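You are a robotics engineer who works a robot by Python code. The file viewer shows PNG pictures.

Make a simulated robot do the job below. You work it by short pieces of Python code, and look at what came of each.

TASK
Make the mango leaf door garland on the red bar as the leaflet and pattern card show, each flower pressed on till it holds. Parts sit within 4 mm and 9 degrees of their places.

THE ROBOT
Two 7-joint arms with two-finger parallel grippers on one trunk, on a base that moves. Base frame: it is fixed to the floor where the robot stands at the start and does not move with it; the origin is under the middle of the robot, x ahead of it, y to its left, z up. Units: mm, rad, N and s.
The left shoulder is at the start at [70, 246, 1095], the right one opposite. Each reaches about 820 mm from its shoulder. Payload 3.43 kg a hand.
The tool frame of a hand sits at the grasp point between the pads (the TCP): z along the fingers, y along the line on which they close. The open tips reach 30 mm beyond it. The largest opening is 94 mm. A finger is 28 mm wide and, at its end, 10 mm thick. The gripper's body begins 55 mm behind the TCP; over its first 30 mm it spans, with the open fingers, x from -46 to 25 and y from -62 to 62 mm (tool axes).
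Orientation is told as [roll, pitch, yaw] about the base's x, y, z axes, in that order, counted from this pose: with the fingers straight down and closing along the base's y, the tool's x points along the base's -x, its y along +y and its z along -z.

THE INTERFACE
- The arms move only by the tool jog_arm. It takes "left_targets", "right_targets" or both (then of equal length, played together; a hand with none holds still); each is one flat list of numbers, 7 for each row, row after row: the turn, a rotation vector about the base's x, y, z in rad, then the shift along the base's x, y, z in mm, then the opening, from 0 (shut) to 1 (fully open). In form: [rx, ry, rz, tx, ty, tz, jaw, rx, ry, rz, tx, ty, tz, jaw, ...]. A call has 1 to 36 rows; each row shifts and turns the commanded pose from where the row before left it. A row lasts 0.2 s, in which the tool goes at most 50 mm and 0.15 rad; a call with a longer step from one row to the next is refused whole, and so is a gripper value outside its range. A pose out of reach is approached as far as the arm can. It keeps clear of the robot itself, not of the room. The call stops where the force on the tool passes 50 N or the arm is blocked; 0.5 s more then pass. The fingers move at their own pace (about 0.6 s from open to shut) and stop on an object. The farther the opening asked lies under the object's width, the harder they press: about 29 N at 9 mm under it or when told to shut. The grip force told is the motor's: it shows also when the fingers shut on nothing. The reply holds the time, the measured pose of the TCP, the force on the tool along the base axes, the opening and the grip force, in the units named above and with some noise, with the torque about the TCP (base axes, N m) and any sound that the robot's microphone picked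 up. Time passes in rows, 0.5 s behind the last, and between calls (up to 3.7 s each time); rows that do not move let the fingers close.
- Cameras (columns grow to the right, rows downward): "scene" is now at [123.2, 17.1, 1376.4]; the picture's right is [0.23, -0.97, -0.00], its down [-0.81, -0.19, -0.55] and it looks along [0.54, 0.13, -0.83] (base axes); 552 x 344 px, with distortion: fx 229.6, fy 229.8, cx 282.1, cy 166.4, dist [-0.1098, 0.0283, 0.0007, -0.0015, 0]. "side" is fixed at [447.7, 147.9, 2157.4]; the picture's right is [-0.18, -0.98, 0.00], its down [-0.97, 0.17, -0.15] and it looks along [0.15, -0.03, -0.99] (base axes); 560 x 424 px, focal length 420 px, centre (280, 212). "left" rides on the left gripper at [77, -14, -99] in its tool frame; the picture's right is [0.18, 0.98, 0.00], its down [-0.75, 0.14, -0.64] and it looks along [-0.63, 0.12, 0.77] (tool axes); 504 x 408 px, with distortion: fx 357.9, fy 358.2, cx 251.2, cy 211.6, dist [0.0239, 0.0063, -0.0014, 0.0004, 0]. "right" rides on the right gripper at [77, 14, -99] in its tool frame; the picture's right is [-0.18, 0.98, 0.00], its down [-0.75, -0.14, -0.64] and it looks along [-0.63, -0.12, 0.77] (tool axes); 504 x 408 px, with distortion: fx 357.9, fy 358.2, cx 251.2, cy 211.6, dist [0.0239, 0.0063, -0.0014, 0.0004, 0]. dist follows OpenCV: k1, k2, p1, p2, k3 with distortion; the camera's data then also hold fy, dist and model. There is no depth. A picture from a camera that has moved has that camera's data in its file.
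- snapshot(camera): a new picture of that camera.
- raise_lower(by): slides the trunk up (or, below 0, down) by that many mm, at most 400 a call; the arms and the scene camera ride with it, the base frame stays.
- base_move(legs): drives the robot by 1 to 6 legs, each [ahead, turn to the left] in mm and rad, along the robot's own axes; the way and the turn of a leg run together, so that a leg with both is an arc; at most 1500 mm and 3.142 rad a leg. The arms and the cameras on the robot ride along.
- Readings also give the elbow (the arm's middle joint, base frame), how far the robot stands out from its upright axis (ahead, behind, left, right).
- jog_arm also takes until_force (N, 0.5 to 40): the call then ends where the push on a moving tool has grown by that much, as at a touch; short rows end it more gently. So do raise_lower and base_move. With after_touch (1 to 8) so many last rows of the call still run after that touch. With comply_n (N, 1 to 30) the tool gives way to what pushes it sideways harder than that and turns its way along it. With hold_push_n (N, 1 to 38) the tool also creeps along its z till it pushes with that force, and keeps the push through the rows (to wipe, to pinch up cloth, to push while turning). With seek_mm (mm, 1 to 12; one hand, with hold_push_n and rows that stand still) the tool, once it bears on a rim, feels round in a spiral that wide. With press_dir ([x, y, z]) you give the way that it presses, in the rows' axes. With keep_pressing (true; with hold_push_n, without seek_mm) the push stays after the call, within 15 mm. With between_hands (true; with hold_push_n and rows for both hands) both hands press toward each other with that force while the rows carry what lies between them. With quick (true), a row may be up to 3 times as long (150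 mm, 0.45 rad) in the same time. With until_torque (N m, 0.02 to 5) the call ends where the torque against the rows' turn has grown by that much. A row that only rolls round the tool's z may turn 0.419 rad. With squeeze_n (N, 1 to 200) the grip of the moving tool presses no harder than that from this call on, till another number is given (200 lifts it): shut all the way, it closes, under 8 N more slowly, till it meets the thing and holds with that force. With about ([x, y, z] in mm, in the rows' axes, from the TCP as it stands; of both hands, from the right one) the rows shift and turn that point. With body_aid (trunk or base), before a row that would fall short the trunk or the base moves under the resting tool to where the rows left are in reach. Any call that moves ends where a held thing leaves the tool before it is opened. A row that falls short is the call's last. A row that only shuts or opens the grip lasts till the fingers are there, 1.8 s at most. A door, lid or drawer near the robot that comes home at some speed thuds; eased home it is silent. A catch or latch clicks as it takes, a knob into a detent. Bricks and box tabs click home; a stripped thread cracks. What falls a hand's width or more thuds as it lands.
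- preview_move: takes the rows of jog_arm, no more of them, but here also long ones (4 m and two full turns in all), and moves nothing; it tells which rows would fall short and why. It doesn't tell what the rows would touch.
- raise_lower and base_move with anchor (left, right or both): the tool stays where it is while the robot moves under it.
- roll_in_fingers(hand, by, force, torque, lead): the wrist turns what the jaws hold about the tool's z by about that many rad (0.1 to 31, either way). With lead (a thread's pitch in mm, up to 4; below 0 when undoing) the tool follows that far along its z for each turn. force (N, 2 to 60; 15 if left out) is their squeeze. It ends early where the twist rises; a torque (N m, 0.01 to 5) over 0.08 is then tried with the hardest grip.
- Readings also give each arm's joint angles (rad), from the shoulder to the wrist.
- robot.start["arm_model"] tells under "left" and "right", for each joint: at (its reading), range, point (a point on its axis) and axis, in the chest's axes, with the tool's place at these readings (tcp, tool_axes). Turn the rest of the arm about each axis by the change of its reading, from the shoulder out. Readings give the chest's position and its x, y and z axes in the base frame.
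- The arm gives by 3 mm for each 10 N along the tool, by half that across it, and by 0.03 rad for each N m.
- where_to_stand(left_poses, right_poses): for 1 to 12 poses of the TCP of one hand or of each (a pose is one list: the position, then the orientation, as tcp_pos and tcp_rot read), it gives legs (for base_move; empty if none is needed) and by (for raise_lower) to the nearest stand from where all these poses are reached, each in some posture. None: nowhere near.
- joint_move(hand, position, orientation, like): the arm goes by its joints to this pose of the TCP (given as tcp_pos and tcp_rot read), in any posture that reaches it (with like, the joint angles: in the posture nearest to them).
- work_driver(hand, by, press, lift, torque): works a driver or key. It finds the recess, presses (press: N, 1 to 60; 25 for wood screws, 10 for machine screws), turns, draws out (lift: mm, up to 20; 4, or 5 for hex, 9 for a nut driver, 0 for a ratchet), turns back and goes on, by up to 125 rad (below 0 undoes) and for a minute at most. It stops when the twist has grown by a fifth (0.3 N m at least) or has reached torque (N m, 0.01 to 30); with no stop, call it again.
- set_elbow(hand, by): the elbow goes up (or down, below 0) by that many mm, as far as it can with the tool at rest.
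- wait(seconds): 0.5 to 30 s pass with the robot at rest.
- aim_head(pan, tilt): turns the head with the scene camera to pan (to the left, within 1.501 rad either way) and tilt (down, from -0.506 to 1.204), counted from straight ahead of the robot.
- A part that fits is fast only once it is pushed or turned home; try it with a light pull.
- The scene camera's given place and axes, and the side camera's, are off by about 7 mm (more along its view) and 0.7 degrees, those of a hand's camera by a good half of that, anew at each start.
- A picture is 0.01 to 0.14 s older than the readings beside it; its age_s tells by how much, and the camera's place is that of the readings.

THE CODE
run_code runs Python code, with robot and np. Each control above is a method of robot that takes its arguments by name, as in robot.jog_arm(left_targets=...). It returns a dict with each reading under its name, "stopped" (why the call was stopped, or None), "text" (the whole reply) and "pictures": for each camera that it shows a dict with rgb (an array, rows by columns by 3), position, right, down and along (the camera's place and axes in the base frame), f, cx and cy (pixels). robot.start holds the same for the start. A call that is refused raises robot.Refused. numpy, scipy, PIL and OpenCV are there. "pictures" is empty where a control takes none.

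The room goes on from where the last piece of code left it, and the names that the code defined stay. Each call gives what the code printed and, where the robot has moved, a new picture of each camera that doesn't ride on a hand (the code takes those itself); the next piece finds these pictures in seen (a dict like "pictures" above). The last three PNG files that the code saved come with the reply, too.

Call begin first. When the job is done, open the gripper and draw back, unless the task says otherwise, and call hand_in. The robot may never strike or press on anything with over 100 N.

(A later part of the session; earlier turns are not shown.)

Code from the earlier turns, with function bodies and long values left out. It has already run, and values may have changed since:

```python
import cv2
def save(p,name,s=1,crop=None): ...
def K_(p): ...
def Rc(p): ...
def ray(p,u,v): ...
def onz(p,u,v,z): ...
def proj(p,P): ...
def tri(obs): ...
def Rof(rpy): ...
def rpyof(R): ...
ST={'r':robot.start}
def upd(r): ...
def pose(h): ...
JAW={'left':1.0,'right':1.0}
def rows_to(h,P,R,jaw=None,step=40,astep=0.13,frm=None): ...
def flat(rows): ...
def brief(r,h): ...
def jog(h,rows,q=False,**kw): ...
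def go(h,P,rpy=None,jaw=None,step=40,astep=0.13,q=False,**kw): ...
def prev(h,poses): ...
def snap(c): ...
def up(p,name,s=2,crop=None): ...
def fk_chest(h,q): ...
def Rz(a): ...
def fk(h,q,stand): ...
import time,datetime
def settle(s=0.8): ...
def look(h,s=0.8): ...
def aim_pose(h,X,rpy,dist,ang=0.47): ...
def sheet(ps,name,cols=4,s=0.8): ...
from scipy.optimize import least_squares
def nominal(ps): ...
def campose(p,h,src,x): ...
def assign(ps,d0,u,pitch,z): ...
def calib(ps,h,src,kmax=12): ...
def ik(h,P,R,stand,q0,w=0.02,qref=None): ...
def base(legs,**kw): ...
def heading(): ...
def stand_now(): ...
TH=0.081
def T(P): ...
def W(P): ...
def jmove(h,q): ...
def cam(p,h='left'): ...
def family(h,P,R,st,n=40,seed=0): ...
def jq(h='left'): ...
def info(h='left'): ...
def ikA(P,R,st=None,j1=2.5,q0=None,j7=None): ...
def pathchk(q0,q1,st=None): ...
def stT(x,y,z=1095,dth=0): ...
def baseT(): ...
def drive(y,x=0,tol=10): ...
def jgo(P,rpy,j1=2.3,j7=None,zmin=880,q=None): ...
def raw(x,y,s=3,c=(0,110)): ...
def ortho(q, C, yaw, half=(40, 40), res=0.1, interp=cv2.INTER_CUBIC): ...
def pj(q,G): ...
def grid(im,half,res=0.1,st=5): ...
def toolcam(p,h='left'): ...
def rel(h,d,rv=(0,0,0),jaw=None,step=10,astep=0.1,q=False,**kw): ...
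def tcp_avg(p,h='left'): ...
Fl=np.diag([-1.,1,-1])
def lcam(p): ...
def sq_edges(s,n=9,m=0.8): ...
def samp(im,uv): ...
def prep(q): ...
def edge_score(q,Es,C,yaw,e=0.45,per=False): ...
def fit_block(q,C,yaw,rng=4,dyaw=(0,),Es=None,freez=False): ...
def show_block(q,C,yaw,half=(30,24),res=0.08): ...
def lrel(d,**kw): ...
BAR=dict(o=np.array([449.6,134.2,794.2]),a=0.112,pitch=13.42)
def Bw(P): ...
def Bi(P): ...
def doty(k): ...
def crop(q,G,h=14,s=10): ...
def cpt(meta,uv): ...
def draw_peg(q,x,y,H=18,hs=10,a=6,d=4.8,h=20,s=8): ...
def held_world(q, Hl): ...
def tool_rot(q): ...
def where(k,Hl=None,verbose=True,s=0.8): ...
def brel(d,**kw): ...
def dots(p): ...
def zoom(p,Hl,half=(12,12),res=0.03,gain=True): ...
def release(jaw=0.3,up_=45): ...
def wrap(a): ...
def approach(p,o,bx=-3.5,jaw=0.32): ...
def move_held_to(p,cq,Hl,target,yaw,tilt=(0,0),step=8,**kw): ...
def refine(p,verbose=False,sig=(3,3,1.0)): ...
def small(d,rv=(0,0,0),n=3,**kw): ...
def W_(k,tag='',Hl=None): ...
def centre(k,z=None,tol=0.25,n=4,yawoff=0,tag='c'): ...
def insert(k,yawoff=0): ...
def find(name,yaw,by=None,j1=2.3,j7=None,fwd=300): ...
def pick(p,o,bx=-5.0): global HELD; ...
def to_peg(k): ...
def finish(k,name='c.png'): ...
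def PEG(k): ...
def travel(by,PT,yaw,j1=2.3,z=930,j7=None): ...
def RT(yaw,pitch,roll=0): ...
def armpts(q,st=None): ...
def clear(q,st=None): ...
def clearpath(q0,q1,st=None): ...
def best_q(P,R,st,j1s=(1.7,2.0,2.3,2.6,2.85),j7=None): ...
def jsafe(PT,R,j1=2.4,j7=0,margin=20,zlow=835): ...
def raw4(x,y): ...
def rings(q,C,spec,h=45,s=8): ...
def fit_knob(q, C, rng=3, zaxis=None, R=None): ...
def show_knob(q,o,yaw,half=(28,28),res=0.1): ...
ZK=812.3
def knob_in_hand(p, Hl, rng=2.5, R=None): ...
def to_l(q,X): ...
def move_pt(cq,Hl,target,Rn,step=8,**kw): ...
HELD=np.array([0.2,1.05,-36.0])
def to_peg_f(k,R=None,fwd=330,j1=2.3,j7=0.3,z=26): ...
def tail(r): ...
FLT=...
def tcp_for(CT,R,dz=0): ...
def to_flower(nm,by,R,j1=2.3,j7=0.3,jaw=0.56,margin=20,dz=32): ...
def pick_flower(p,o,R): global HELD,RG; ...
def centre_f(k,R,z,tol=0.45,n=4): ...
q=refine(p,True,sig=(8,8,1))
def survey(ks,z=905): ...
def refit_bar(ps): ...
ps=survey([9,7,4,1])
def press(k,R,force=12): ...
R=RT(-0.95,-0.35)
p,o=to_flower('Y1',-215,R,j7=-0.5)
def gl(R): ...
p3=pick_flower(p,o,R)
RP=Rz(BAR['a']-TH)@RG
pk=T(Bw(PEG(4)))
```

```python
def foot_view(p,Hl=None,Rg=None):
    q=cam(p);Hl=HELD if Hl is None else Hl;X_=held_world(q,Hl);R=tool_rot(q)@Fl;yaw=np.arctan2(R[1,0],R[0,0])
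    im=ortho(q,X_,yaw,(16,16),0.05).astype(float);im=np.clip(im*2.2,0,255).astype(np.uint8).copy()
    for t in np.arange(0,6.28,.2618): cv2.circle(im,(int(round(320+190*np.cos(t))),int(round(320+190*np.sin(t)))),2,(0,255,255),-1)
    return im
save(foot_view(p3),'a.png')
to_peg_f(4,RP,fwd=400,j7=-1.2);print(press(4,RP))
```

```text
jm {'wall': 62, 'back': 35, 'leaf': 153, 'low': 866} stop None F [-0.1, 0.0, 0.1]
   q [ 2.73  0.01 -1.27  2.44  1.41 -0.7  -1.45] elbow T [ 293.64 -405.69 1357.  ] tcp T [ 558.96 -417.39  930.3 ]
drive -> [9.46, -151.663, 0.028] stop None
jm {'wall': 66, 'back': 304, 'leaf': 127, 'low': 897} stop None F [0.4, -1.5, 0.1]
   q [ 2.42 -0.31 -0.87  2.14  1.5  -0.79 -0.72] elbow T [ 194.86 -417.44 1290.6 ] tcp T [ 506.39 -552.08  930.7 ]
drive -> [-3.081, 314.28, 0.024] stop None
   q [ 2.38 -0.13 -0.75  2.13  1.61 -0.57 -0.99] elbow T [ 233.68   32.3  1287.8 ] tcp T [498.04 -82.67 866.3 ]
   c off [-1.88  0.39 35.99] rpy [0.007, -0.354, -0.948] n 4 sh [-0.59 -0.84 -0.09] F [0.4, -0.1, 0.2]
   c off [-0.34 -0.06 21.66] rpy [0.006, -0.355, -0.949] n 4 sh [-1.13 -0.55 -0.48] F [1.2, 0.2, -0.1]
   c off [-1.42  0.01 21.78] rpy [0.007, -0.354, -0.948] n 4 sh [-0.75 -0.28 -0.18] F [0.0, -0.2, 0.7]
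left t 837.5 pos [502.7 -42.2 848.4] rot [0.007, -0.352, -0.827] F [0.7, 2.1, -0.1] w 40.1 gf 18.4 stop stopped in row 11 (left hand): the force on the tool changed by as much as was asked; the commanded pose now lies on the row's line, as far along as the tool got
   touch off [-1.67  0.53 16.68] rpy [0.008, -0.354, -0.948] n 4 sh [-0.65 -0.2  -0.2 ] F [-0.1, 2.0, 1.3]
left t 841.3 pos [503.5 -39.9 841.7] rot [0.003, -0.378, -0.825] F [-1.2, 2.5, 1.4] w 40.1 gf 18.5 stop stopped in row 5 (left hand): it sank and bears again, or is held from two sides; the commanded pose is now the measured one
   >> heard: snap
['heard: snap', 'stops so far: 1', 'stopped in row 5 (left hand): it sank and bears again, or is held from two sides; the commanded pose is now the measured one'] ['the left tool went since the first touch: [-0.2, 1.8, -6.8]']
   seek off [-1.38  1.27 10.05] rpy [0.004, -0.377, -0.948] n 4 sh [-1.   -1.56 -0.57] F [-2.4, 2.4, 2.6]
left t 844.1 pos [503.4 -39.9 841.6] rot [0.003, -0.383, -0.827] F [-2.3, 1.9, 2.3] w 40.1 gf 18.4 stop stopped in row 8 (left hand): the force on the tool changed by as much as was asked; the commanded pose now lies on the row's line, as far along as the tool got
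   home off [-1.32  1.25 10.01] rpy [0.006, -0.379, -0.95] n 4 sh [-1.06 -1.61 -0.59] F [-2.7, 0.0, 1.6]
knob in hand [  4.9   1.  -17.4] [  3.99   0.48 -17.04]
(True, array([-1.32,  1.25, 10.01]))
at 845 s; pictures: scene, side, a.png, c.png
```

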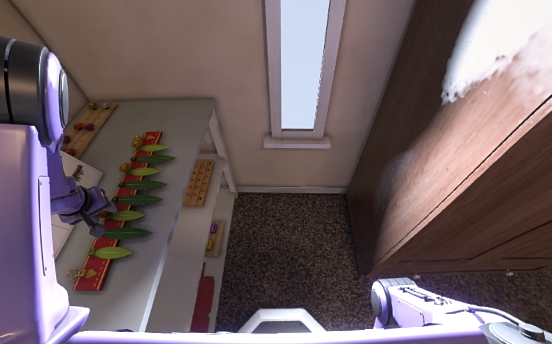

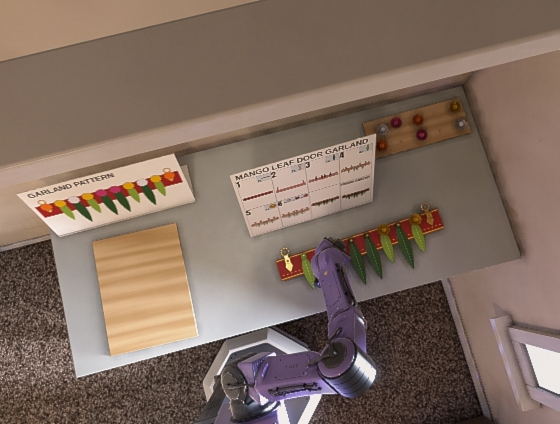

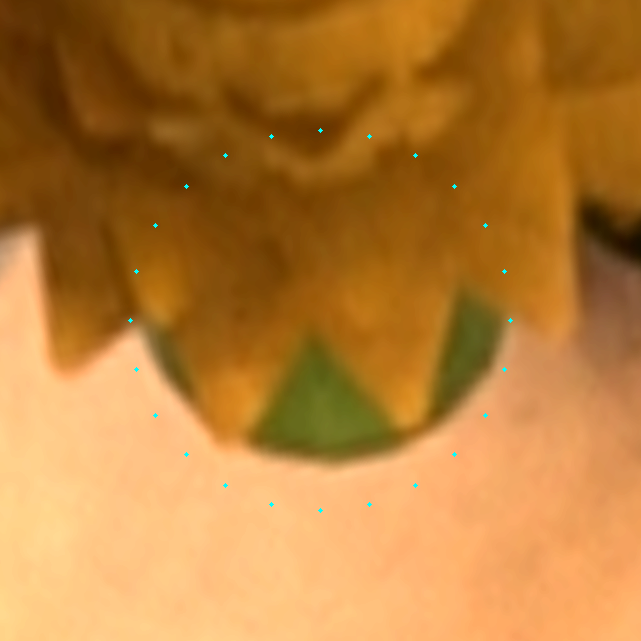

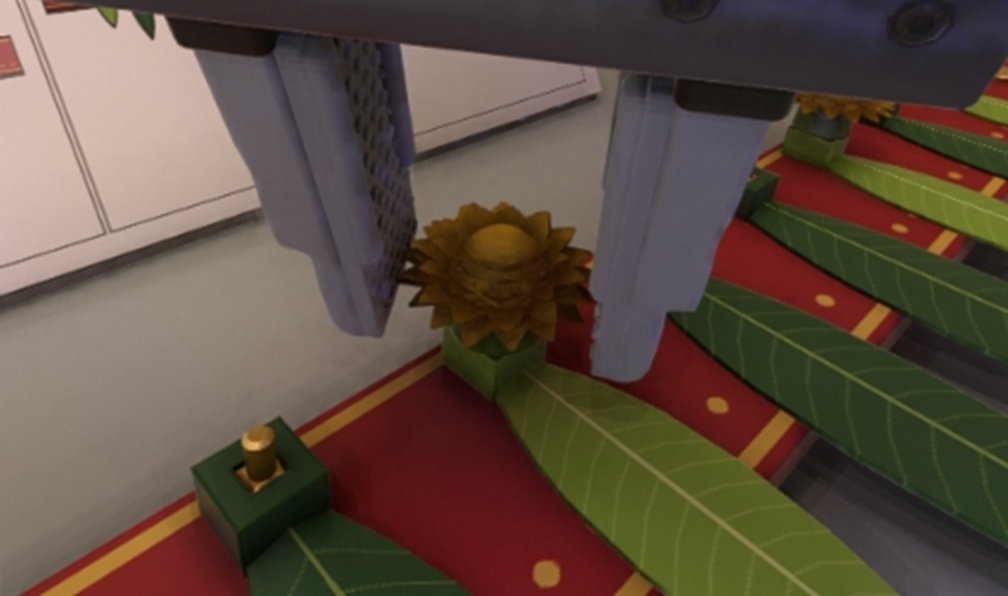

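```python
def finish_f(k,name='c.png',jaw=0.52):
    release(jaw=jaw,up_=40);p=look('left');q=refine(p,True,sig=(5,5,1))
    o=fit_knob(q,Bw(PEG(k)+[0,0,10+ZK-789.8]));print('flower',k,Bi(o[0])-PEG(k),o[1:]);up(p,name,2,(0,110,504,408));return p
ZK=811.3;FB=np.array([-0.6,0,0])
finish_f(4)
JAW['left']=0.56
for yaw,pit in[(-0.95,-0.35),(-0.95,-0.45),(-0.85,-0.5)]:
  for by in(-230,-280):
    R=RT(yaw,pit)
    for dz in(32,0):
        q_,e_=ikA(W(tcp_for(FLT['Y2'],R,dz)),R,stT(5,by),j1=2.3,j7=-0.5);print(yaw,pit,by,dz,q_,round(e_,1),clear(q_,stT(5,by)))
JAW['left']=0.52
```

```text
dots [16, 20, 24, 28] shift [-0.14 -0.75 -0.52] 0.0069 rms 0.03
flower 4 [ 0.39 -0.79 31.5 ] (np.float64(6.090785346663171), np.float64(0.9249294354636101))
-0.95 -0.35 -230 32 [ 2.19  1.27 -0.    0.6  -0.18 -1.08 -0.14] 0.0 {'wall': 12, 'back': 22, 'leaf': 188, 'low': 827}
-0.95 -0.35 -230 0 [ 1.94  1.22 -0.    0.53  0.09 -1.03 -0.25] 0.0 {'wall': 12, 'back': 22, 'leaf': 192, 'low': 795}
-0.95 -0.35 -280 32 [ 2.3   1.03 -0.81  0.83  0.71 -0.97 -0.57] 0.0 {'wall': 12, 'back': 22, 'leaf': 227, 'low': 827}
-0.95 -0.35 -280 0 [ 2.3   1.15 -0.61  0.79  0.43 -0.91 -0.5 ] 0.0 {'wall': 12, 'back': 22, 'leaf': 215, 'low': 795}
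-0.95 -0.45 -230 32 [ 2.3   1.08 -0.59  0.8   0.47 -0.84 -0.5 ] 0.0 {'wall': 20, 'back': 27, 'leaf': 198, 'low': 826}
-0.95 -0.45 -230 0 [ 2.3   1.27 -0.24  0.75 -0.07 -0.8  -0.31] 0.0 {'wall': 20, 'back': 27, 'leaf': 176, 'low': 794}
-0.95 -0.45 -280 32 [ 2.3   0.96 -0.93  0.97  1.   -0.87 -0.82] 0.0 {'wall': 20, 'back': 27, 'leaf': 222, 'low': 826}
-0.95 -0.45 -280 0 [ 2.3   1.06 -0.79  0.93  0.81 -0.78 -0.8 ] 0.0 {'wall': 20, 'back': 27, 'leaf': 214, 'low': 794}
-0.85 -0.5 -230 32 [ 2.3   0.99 -0.72  0.92  0.65 -0.71 -0.56] 0.0 {'wall': 19, 'back': 34, 'leaf': 208, 'low': 826}
-0.85 -0.5 -230 0 [ 2.3   1.12 -0.51  0.88  0.3  -0.63 -0.44] 0.0 {'wall': 19, 'back': 34, 'leaf': 192, 'low': 794}
-0.85 -0.5 -280 32 [ 2.3   0.91 -0.96  1.07  1.11 -0.76 -0.87] 0.0 {'wall': 19, 'back': 34, 'leaf': 226, 'low': 826}
-0.85 -0.5 -280 0 [ 2.3   1.   -0.85  1.04  0.95 -0.67 -0.86] 0.0 {'wall': 19, 'back': 34, 'leaf': 218, 'low': 794}
at 848 s; pictures: scene, side, c.png
```

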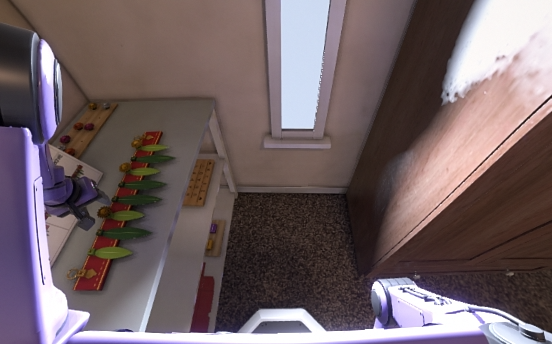

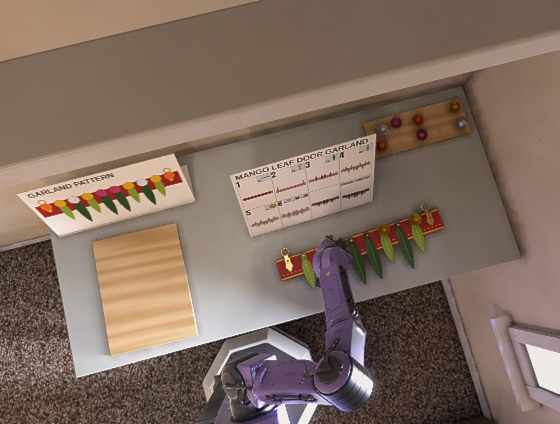

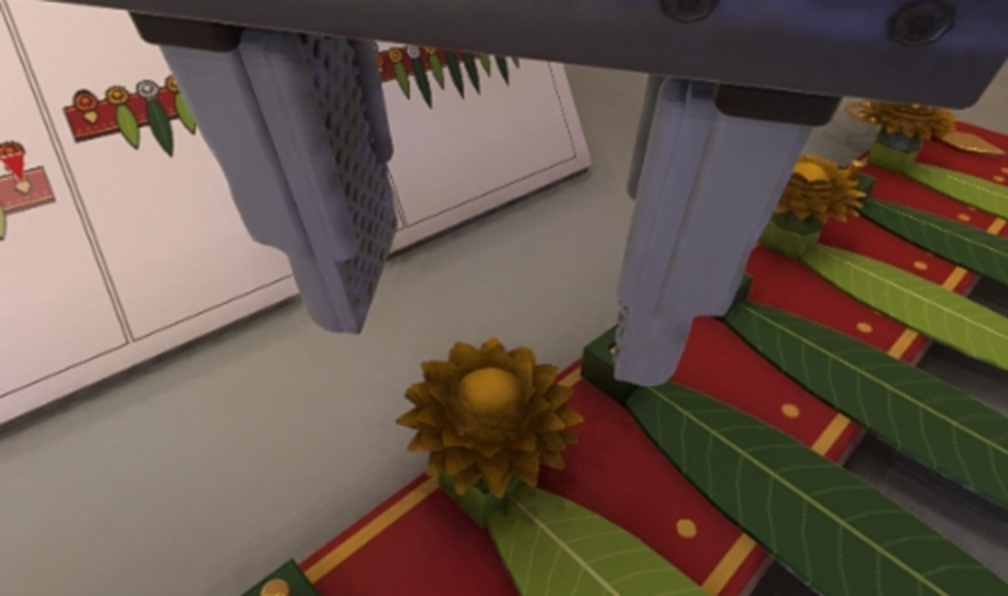

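```python
R=RT(-0.8,-0.48)
rel('left',[0,0,35],q=True);jsafe([520,baseT()[1]-330,930],R,j1=2.5,j7=-0.9)
p,o=to_flower('Y2',-270,R,j7=-0.7,jaw=0.54,margin=14);print(ST['r']['stands out'],baseT());up(p,'a.png',2,(0,110,504,408));save(show_knob(cam(p),o,TH-0.8),'b.png')
```

```text
jm {'wall': 536, 'back': 357, 'leaf': 106, 'low': 881} stop None F [-0.4, -0.1, 0.6]
   q [ 2.55 -0.22 -0.93  2.36  1.75 -0.62 -1.18] elbow T [ 207.8    75.63 1323.1 ] tcp T [519.34 -16.88 929.8 ]
drive -> [6.834, -146.935, 0.019] stop None
jm {'wall': 141, 'back': 277, 'leaf': 106, 'low': 897} stop None F [0.6, 0.2, 0.7]
   q [ 2.63  0.07 -1.26  2.34  1.71 -0.72 -1.52] elbow T [ 307.7  -357.27 1336.8 ] tcp T [ 598.35 -377.05  930.6 ]
[287.0, 277.0, 630.0, 321.0]
drive -> [9.454, -269.147, 0.018] stop None
jm {'wall': 27, 'back': 59, 'leaf': 197, 'low': 866} stop None F [0.8, 0.1, -0.4]
   q [ 2.28  0.66 -1.11  1.27  1.34 -0.85 -0.86] elbow T [ 460.23 -501.58 1221.8 ] tcp T [ 816.3  -592.89  899.9 ]
jm {'wall': 15, 'back': 34, 'leaf': 227, 'low': 826} stop None F [0.0, 1.1, -0.2]
   q [ 2.33  0.89 -0.88  1.07  0.9  -0.7  -0.69] elbow T [ 498.77 -464.28 1192.1 ] tcp T [ 840.58 -606.5   858.9 ]
Y2 [ 850.7  -611.69  811.3 ] (np.float64(6.589358900343102), np.float64(0.881099499904656))
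[394.0, 277.0, 870.0, 321.0] (np.float64(10.407577171126084), np.float64(-268.52249875462405), np.float64(0.017564109385509674))
at 863 s; pictures: scene, side, a.png, b.png
```

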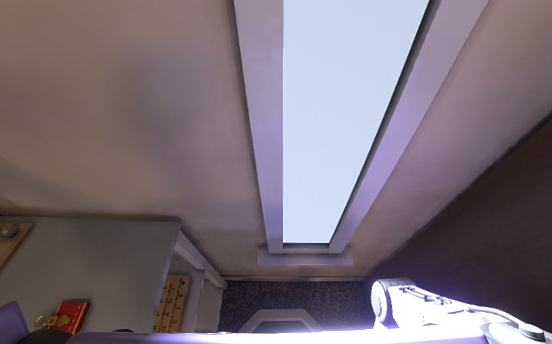

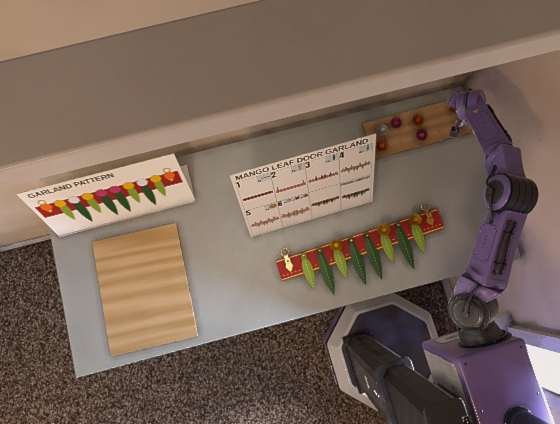

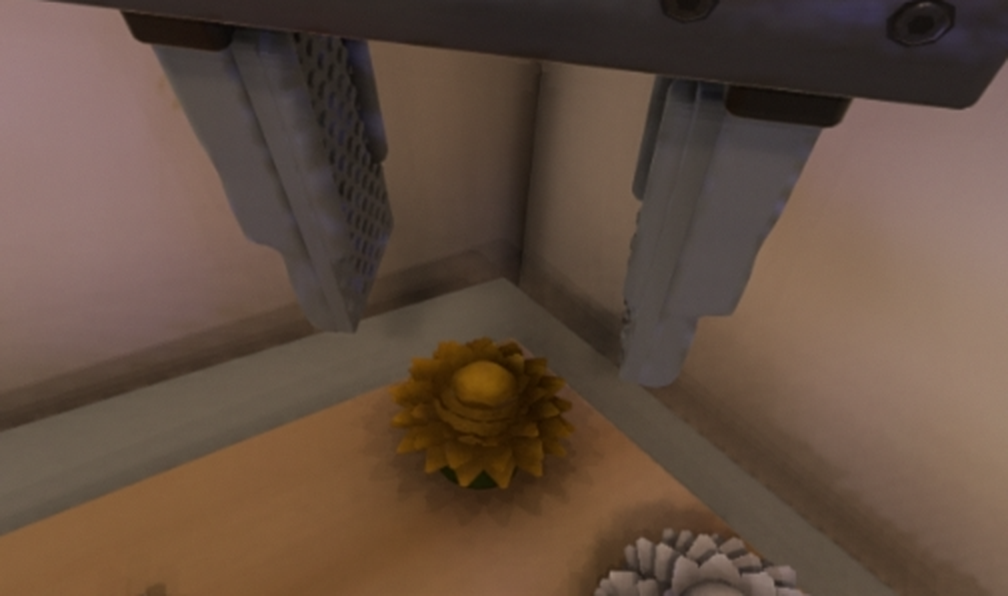

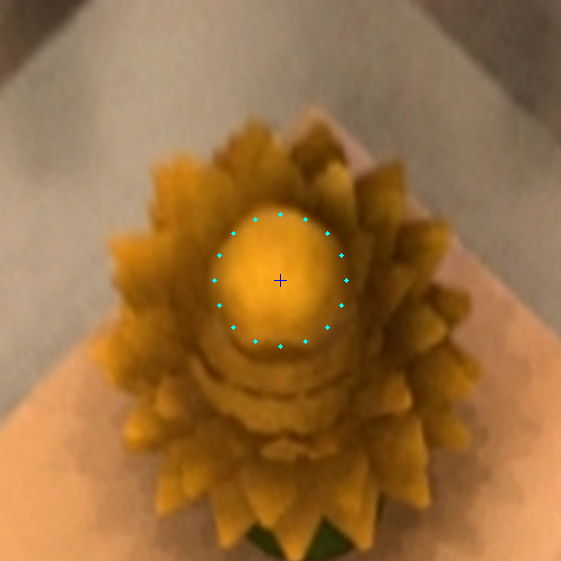

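```python
p3=pick_flower(p,o,R);info();save(foot_view(p3),'a.png')
```

```text
near [ 851.56 -612.26  811.3 ] (np.float64(6.7872188061574015), np.float64(0.8743294579788807))
down [ 852.41 -612.83  811.3 ] [  0.24   0.66 -24.83] 827.2100976148931
grip w 39.4 F [0.5, -0.7, 0.4] foot [ -6.78   0.62 -38.38] knob [  3.15   0.59 -19.31] (np.float64(6.703394940357441), np.float64(0.8853181892604851))
lifted knob [  3.16   0.57 -19.31] w 39.4
   q [ 2.33  0.9  -0.88  1.06  0.88 -0.71 -0.68] elbow T [ 498.27 -460.53 1190.3 ] tcp T [ 844.6  -605.22  860.8 ]
at 874 s; pictures: scene, side, b.png, a.png
```

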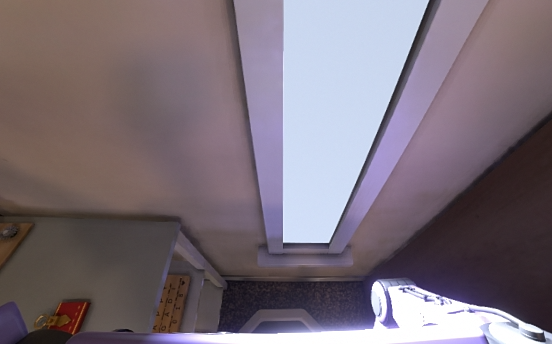

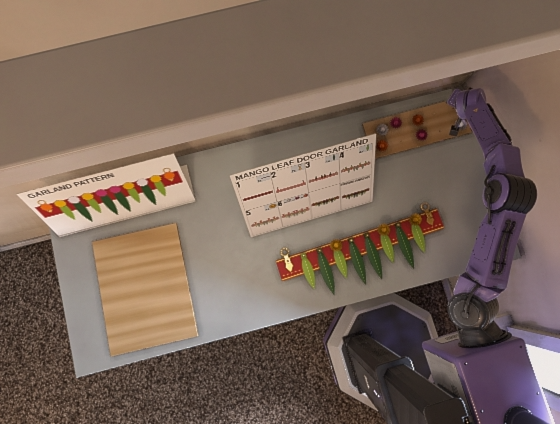

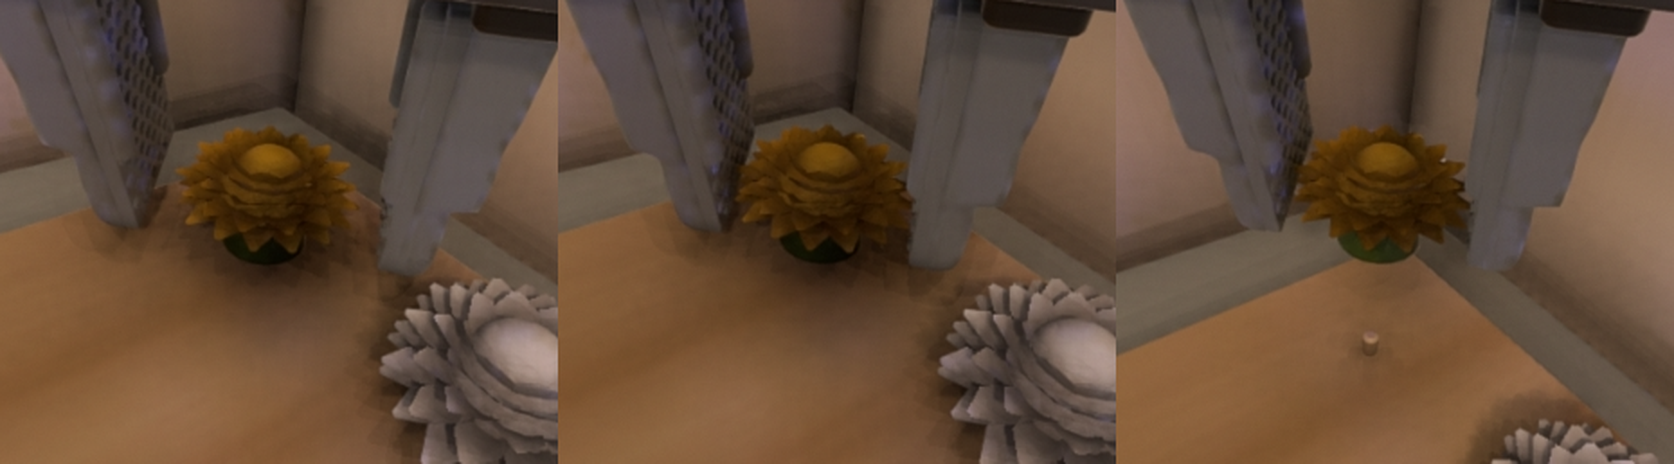

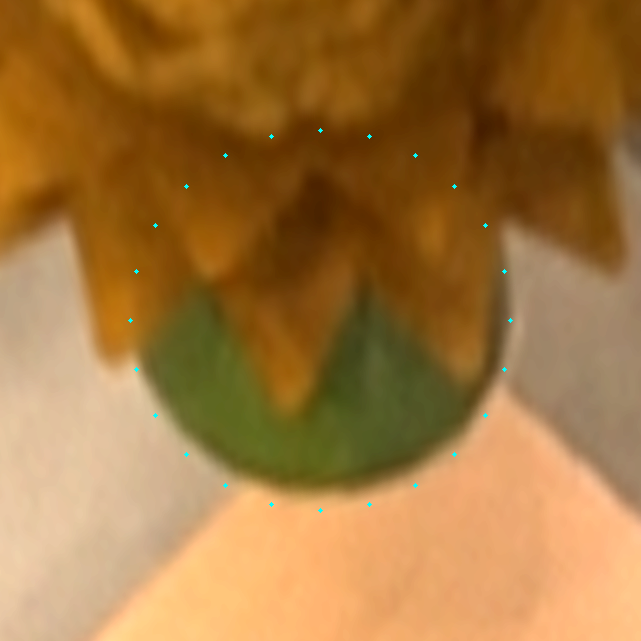

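```python
HELD=HELD+0.6*np.array([np.cos(.48),0,-np.sin(.48)])
RP=Rz(BAR['a']-TH)@RG
rel('left',W([-25,25,45]),step=10,until_force=6)
to_peg_f(2,RP,fwd=410,j7=-1.0);print(press(2,RP))
```

```text
left t 876.6 pos [ 861.6 -512.4  906.1] rot [-0.001, -0.48, -0.725] F [-0.4, 0.3, -0.6] w 39.4 gf 18.5 stop None
Traceback (most recent call last):
  File "code89", line 5, in <module>
    to_peg_f(2,RP,fwd=410,j7=-1.0);print(press(2,RP))
    ~~~~~~~~^^^^^^^^^^^^^^^^^^^^^^
  File "code76", line 10, in to_peg_f
    jsafe([560,b0-200,930],R,j1=2.7,j7=j7);drive(-150,x=3);b0=baseT()[1]
    ~~~~~^^^^^^^^^^^^^^^^^^^^^^^^^^^^^^^^^
  File "code70", line 4, in jsafe
    assert e<1 and min(c['wall'],c['back'],c['leaf'])>=margin and c['low']>zlow,(e,c,q)
           ^^^^^^^^^^^^^^^^^^^^^^^^^^^^^^^^^^^^^^^^^^^^^^^^^^^^^^^^^^^^^^^^^^^^
AssertionError: (np.float64(12.46364371453502), {'wall': 42, 'back': 58, 'leaf': 186, 'low': 864}, array([ 2.32, -0.07, -1.38,  2.46,  1.98, -1.11, -1.41]))
at 877 s; pictures: scene, side
```

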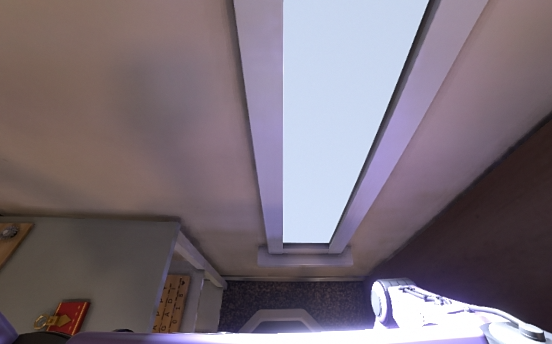

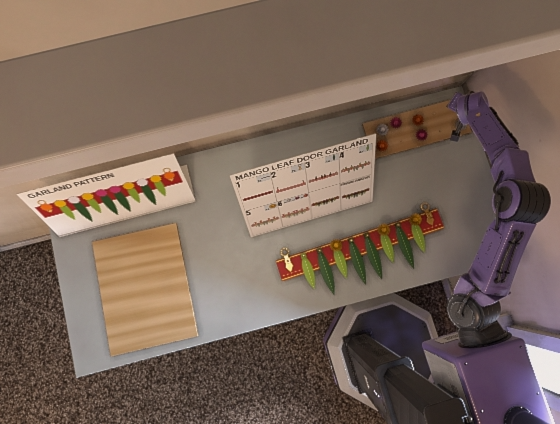

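```python
def to_peg_f(k,R=None,fwd=330,j1=2.3,j7=0.3,z=26):
    R=RT(BAR['a']-TH,0) if R is None else R
    P=pose('left')[0]
    if P[2]<900: rel('left',[0,0,905-P[2]],step=12,q=True)
    pk=T(Bw(PEG(k)));b0=baseT()[1]
    if b0<-190 or fwd>350:
        jsafe([620,b0-265,930],R,j1=2.6,j7=j7);drive(-120,x=3);b0=baseT()[1]
    jsafe([pk[0],b0-fwd,930],R,j1=j1,j7=j7);drive(pk[1]+fwd,x=3)
    P=Bw(PEG(k)+[0,0,z+10])-R@Fl@HELD;go('left',P,R,step=12,q=True);info()
to_peg_f(2,RP,fwd=410,j7=-1.0);print(press(2,RP))
```

```text
jm {'wall': 37, 'back': 58, 'leaf': 212, 'low': 872} stop None F [-0.3, 0.8, -0.4]
   q [ 2.66  0.12 -1.16  2.23  1.57 -0.59 -1.35] elbow T [ 321.49 -477.88 1338.6 ] tcp T [ 620.55 -532.46  930.1 ]
drive -> [6.742, -119.638, 0.014] stop None
Traceback (most recent call last):
  File "code90", line 11, in <module>
    to_peg_f(2,RP,fwd=410,j7=-1.0);print(press(2,RP))
    ~~~~~~~~^^^^^^^^^^^^^^^^^^^^^^
  File "code90", line 9, in to_peg_f
    jsafe([pk[0],b0-fwd,930],R,j1=j1,j7=j7);drive(pk[1]+fwd,x=3)
    ~~~~~^^^^^^^^^^^^^^^^^^^^^^^^^^^^^^^^^^
  File "code70", line 5, in jsafe
    r=upd(robot.joint_move(hand='left',position=[float(v) for v in P],orientation=[float(v) for v in rpyof(R)],like=[float(v) for v in q]))
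          ~~~~~~~~~~~~~~~~^^^^^^^^^^^^^^^^^^^^^^^^^^^^^^^^^^^^^^^^^^^^^^^^^^^^^^^^^^^^^^^^^^^^^^^^^^^^^^^^^^^^^^^^^^^^^^^^^^^^^^^^^^^^^^^^
Refused: it found no way there; nothing moved
at 881 s; pictures: scene, side
```

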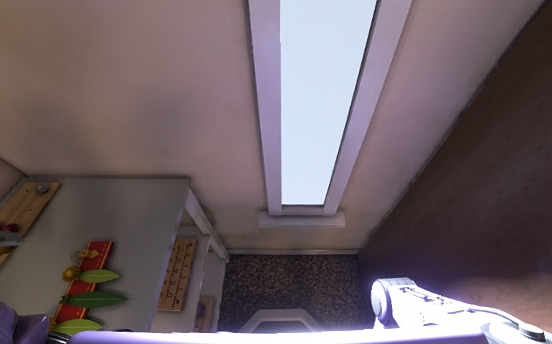

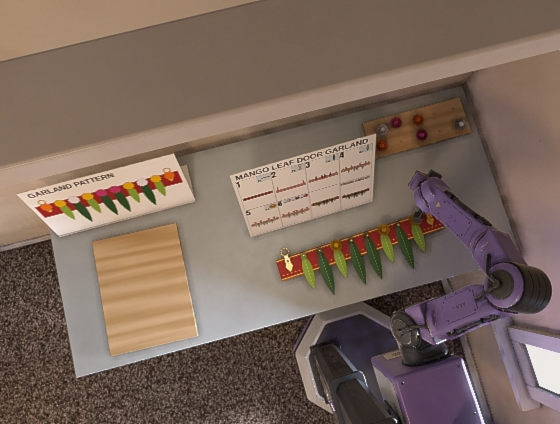

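```python
pk=T(Bw(PEG(2)));b0=baseT()[1]
for dyaw in(0,-0.4,-0.7):
  for fwd in(410,450):
    R2=Rz(dyaw)@RP
    for z in(930,845):
        q_,e_=ikA(W([pk[0],b0-fwd,z]),R2,j1=2.5,j7=-1.2);print(dyaw,fwd,z,q_,round(e_,1),clear(q_))
```

```text
0 410 930 [ 2.5  -0.3  -0.78  2.2   1.53 -0.54 -0.74] 0.0 {'wall': 90, 'back': 376, 'leaf': 272, 'low': 897}
0 410 845 [ 2.5   0.1  -0.55  2.17 -0.8   0.15  1.09] 0.0 {'wall': 90, 'back': 376, 'leaf': 246, 'low': 812}
0 450 930 [ 2.5  -0.22 -0.71  2.07  1.28 -0.46 -0.51] 0.0 {'wall': 50, 'back': 376, 'leaf': 303, 'low': 897}
0 450 845 [ 2.5   0.2  -0.45  2.04  1.3   0.05 -0.99] 0.0 {'wall': 50, 'back': 376, 'leaf': 280, 'low': 812}
-0.4 410 930 [ 2.5  -0.21 -0.85  2.2   1.74 -0.76 -1.27] 0.0 {'wall': 107, 'back': 367, 'leaf': 263, 'low': 897}
-0.4 410 845 [ 2.5   0.15 -0.64  2.16  2.04 -0.41 -1.91] 0.0 {'wall': 107, 'back': 367, 'leaf': 239, 'low': 812}
-0.4 450 930 [ 2.5  -0.16 -0.77  2.07  1.59 -0.66 -1.13] 0.0 {'wall': 67, 'back': 367, 'leaf': 296, 'low': 897}
-0.4 450 845 [ 2.5   0.22 -0.54  2.04  1.83 -0.26 -1.78] 0.0 {'wall': 67, 'back': 367, 'leaf': 272, 'low': 812}
-0.7 410 930 [ 2.5  -0.13 -0.89  2.15  1.73 -0.92 -1.51] 0.0 {'wall': 118, 'back': 367, 'leaf': 247, 'low': 897}
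-0.7 410 845 [ 2.5   0.21 -0.69  2.12  1.83 -0.57 -1.96] 0.0 {'wall': 118, 'back': 367, 'leaf': 214, 'low': 812}
-0.7 450 930 [ 2.5  -0.08 -0.81  2.03  1.62 -0.83 -1.4 ] 0.0 {'wall': 78, 'back': 367, 'leaf': 273, 'low': 897}
-0.7 450 845 [ 2.5   0.28 -0.59  2.    1.63 -0.44 -1.82] 0.0 {'wall': 78, 'back': 367, 'leaf': 243, 'low': 812}
at 881 s; pictures: none, as the robot has not moved
```

```python
RP=Rz(-0.6)@RP
jsafe([pk[0],b0-420,915],RP,j1=2.4,j7=-1.4);drive(pk[1]+420,x=3)
P=Bw(PEG(2)+[0,0,36])-RP@Fl@HELD;jsafe(T(P),RP,j1=2.25,j7=-1.6,zlow=825)
print(press(2,RP));info()
```

```text
jm {'wall': 107, 'back': 262, 'leaf': 101, 'low': 882} stop None F [0.0, 0.4, 0.2]
   q [ 2.44 -0.15 -0.85  2.14  1.79 -0.85 -1.45] elbow T [ 235.26 -387.   1296.5 ] tcp T [ 501.52 -539.15  914.1 ]
drive -> [0.152, 433.208, 0.013] stop None
jm {'wall': 658, 'back': 370, 'leaf': 115, 'low': 834} stop None F [0.3, -0.5, 0.2]
   q [ 2.29 -0.11 -0.87  2.17  2.06 -0.93 -1.65] elbow T [ 239.69  134.75 1267.  ] tcp T [498.81  30.64 866.9 ]
   c off [-0.23  0.45 36.55] rpy [-0.001, -0.484, -1.4] n 2 sh [-1.03 -0.22  0.63] F [-0.6, -0.7, 0.2]
   c off [-0.28 -0.04 21.23] rpy [-0.001, -0.483, -1.404] n 1 sh [-0.16  0.28 -0.04] F [-1.0, -0.1, 0.1]
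left t 893.2 pos [494.4  69.4 842.9] rot [-0.003, -0.483, -1.275] F [2.6, 0.3, 0.5] w 39.4 gf 19.5 stop stopped in row 17 (left hand): the force on the tool changed by as much as was asked; the commanded pose now lies on the row's line, as far along as the tool got
   >> heard: snap
   touch off [-0.54 -0.3  10.91] rpy [-0.004, -0.485, -1.396] n 2 sh [-0.72  0.16 -0.47] F [3.1, 1.0, 1.0]
left t 896.3 pos [494.3  69.5 842.8] rot [-0.004, -0.49, -1.274] F [1.3, -0.1, 3.4] w 39.4 gf 19.5 stop stopped in row 9 (left hand): the force on the tool changed by as much as was asked; the commanded pose now lies on the row's line, as far along as the tool got
   home off [-0.44 -0.37 10.84] rpy [-0.003, -0.487, -1.396] n 2 sh [-0.28  0.28 -0.68] F [4.2, -2.0, 2.4]
knob in hand [  3.17   0.82 -19.31] [  3.15   0.59 -19.31]
(True, array([-0.44, -0.37, 10.84]))
   q [ 2.24 -0.07 -0.82  2.15  2.14 -0.91 -1.73] elbow T [ 252.28  124.2  1254.7 ] tcp T [498.29  29.18 842.8 ]
at 897 s; pictures: scene, side, c.png
```

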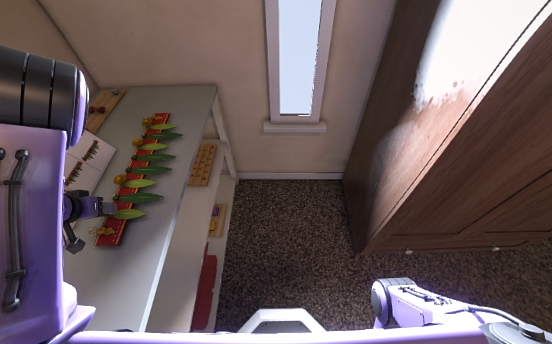

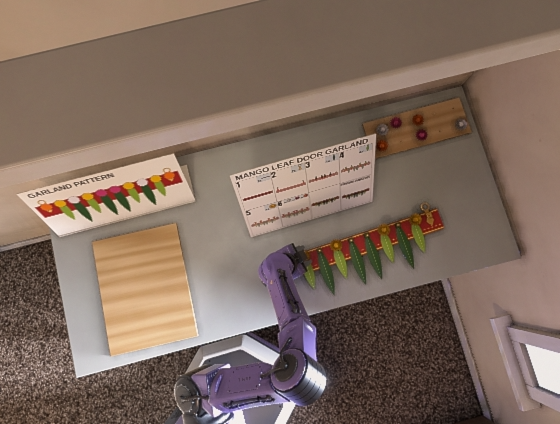

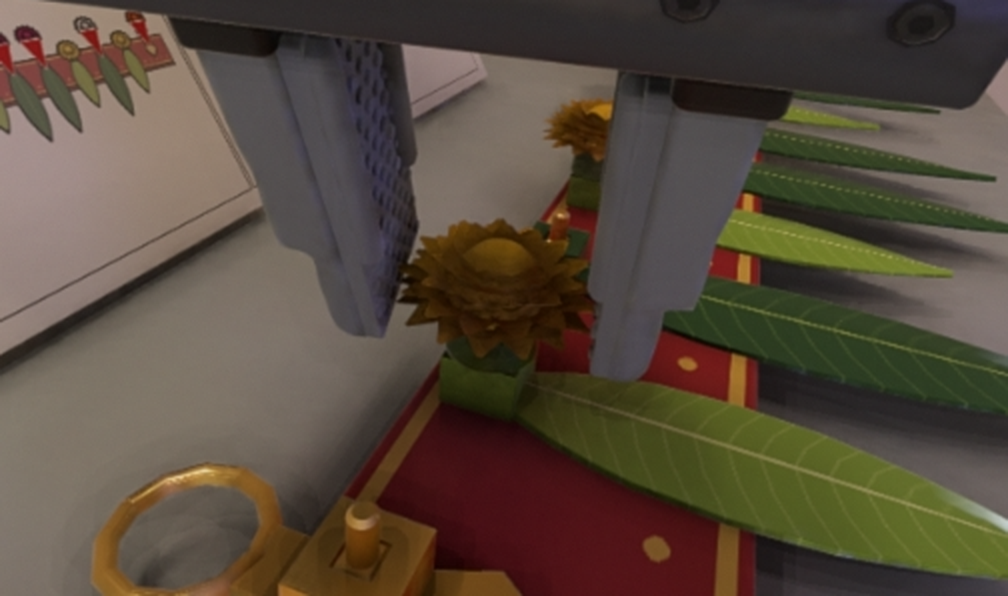

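```python
finish_f(2)
JAW['left']=0.54
for nm,by,yaw,pit in[('Wnear',-260,-1.0,-0.4),('Wnear',-260,-1.2,-0.35),('Wfar',-120,-0.82,-0.2),('Wfar',-180,-0.82,-0.15),('Wfar',-180,0.75,-0.15),('Wfar',-180,1.3,-0.1),('Mnear',-180,-1.57,0),('Mfar',-180,0,-0.25),('Mfar',-180,-0.3,-0.25),('Onear',-120,0,0),('Ofar',-200,0,-0.25)]:
    R=RT(yaw,pit)
    for dz in(32,0):
        q_,e_=ikA(W(tcp_for(FLT[nm],R,dz)),R,stT(5,by),j1=2.2,j7=yaw+0.3);print(nm,yaw,pit,by,dz,q_,round(e_,1),clear(q_,stT(5,by)))
JAW['left']=0.52
```

```text
dots [8] shift [ 0.23  1.18 -0.05] 0.0 rms 0.0
flower 2 [ 0.38 -0.47 31.5 ] (np.float64(6.80726638078928), np.float64(0.9172058382203739))
Wnear -1.0 -0.4 -260 32 [ 2.2   0.68 -1.03  1.27  1.36 -0.91 -1.  ] 0.0 {'wall': 18, 'back': 88, 'leaf': 241, 'low': 827}
Wnear -1.0 -0.4 -260 0 [ 2.2   0.77 -0.93  1.25  1.25 -0.8  -1.03] 0.0 {'wall': 18, 'back': 88, 'leaf': 237, 'low': 795}
Wnear -1.2 -0.35 -260 32 [ 2.2   0.75 -1.01  1.16  1.28 -1.03 -1.06] 0.0 {'wall': 24, 'back': 82, 'leaf': 233, 'low': 827}
Wnear -1.2 -0.35 -260 0 [ 2.2   0.83 -0.9   1.13  1.14 -0.93 -1.07] 0.0 {'wall': 24, 'back': 82, 'leaf': 235, 'low': 795}
Wfar -0.82 -0.2 -120 32 [ 2.2   0.92 -1.18  1.02  1.19 -1.16 -0.66] 0.0 {'wall': 261, 'back': 29, 'leaf': 19, 'low': 829}
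Wfar -0.82 -0.2 -120 0 [ 2.2   0.99 -1.07  0.99  1.06 -1.07 -0.66] 0.0 {'wall': 261, 'back': 29, 'leaf': 15, 'low': 797}
Wfar -0.82 -0.15 -180 32 [ 2.2   0.97 -1.28  1.04  1.27 -1.24 -0.74] 0.0 {'wall': 237, 'back': 26, 'leaf': 32, 'low': 826}
Wfar -0.82 -0.15 -180 0 [ 2.2   1.04 -1.19  1.01  1.16 -1.14 -0.75] 0.0 {'wall': 248, 'back': 26, 'leaf': 30, 'low': 794}
Wfar 0.75 -0.15 -180 32 [ 2.2   0.96 -1.18  0.97  0.88 -1.18  1.07] 0.0 {'wall': 219, 'back': 26, 'leaf': 71, 'low': 826}
Wfar 0.75 -0.15 -180 0 [ 2.2   1.03 -1.06  0.94  0.74 -1.1   1.1 ] 0.0 {'wall': 219, 'back': 26, 'leaf': 68, 'low': 794}
Wfar 1.3 -0.1 -180 32 [ 2.2   1.05 -1.12  0.82  0.86 -1.35  1.72] 0.0 {'wall': 204, 'back': 23, 'leaf': 69, 'low': 827}
Wfar 1.3 -0.1 -180 0 [ 2.2   1.13 -0.98  0.78  0.68 -1.28  1.76] 0.0 {'wall': 204, 'back': 23, 'leaf': 61, 'low': 795}
Mnear -1.57 0 -180 32 [ 2.2   0.86 -0.94  0.96  0.81 -1.28 -1.01] 0.0 {'wall': 146, 'back': 84, 'leaf': 125, 'low': 828}
Mnear -1.57 0 -180 0 [ 2.2   0.95 -0.8   0.93  0.62 -1.2  -0.97] 0.0 {'wall': 146, 'back': 84, 'leaf': 131, 'low': 796}
Mfar 0 -0.25 -180 32 [ 2.2   0.87 -1.13  1.06  0.92 -0.97  0.23] 0.0 {'wall': 209, 'back': 58, 'leaf': 101, 'low': 828}
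Mfar 0 -0.25 -180 0 [ 2.2   0.94 -1.02  1.04  0.77 -0.88  0.27] 0.0 {'wall': 209, 'back': 58, 'leaf': 98, 'low': 796}
Mfar -0.3 -0.25 -180 32 [ 2.2   0.88 -1.17  1.08  1.08 -0.99 -0.17] 0.0 {'wall': 204, 'back': 41, 'leaf': 87, 'low': 828}
Mfar -0.3 -0.25 -180 0 [ 2.2   0.95 -1.07  1.05  0.95 -0.9  -0.15] 0.0 {'wall': 204, 'back': 41, 'leaf': 84, 'low': 796}
Onear 0 0 -120 32 [ 2.2   0.82 -1.18  1.15  1.07 -1.26  0.27] 0.0 {'wall': 265, 'back': 91, 'leaf': 36, 'low': 828}
Onear 0 0 -120 0 [ 2.2   0.89 -1.08  1.13  0.96 -1.16  0.28] 0.0 {'wall': 276, 'back': 91, 'leaf': 33, 'low': 796}
Ofar 0 -0.25 -200 32 [ 2.2   0.86 -0.98  0.99  0.71 -0.96  0.44] 0.0 {'wall': 134, 'back': 67, 'leaf': 169, 'low': 828}
Ofar 0 -0.25 -200 0 [ 2.2   0.94 -0.85  0.96  0.51 -0.89  0.5 ] 0.0 {'wall': 134, 'back': 67, 'leaf': 162, 'low': 796}
at 901 s; pictures: scene, side, c.png
```

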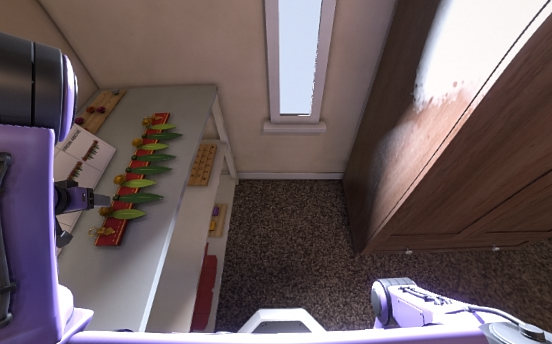

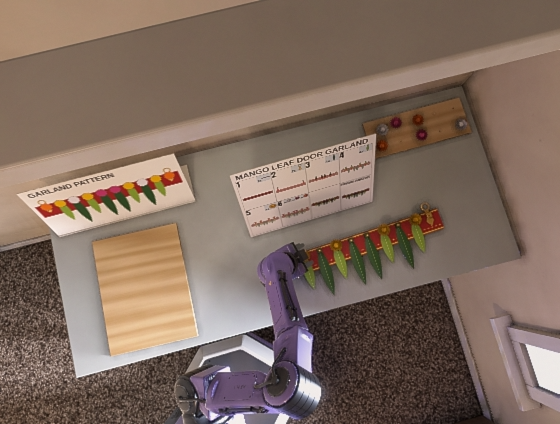

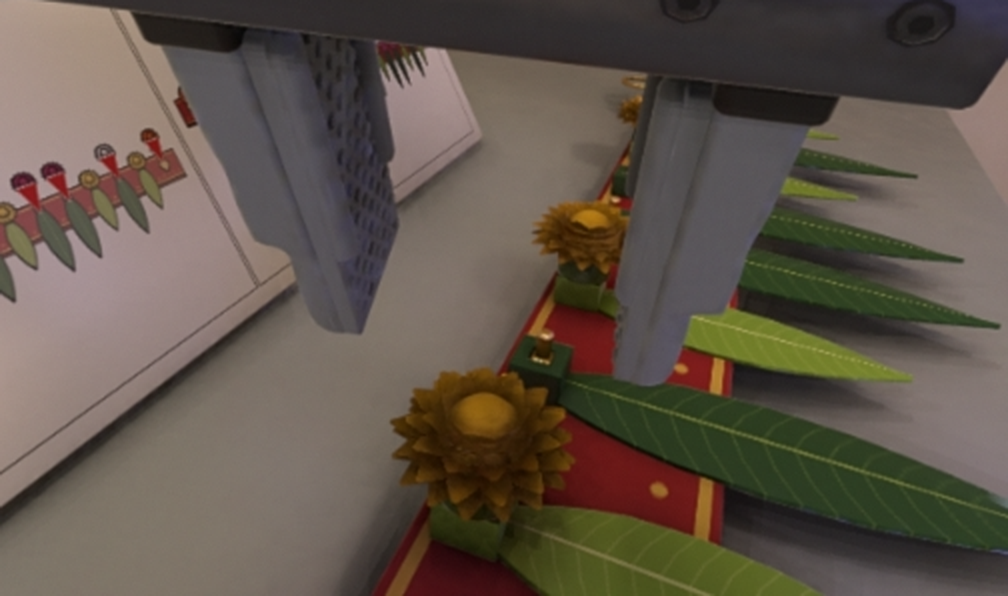

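```python
p=look('left');up(p,'a.png',2)
d=robot.snapshot(camera='side')['pictures']['side'];save(d['rgb'],'b.png',2)
s=robot.snapshot(camera='scene')['pictures']['scene'];save(s['rgb'],'c.png',2)
print(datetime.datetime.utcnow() if hasattr(datetime,'datetime') else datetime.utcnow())
```

```text
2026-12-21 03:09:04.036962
at 901 s; pictures: scene, side, a.png, b.png, c.png
```

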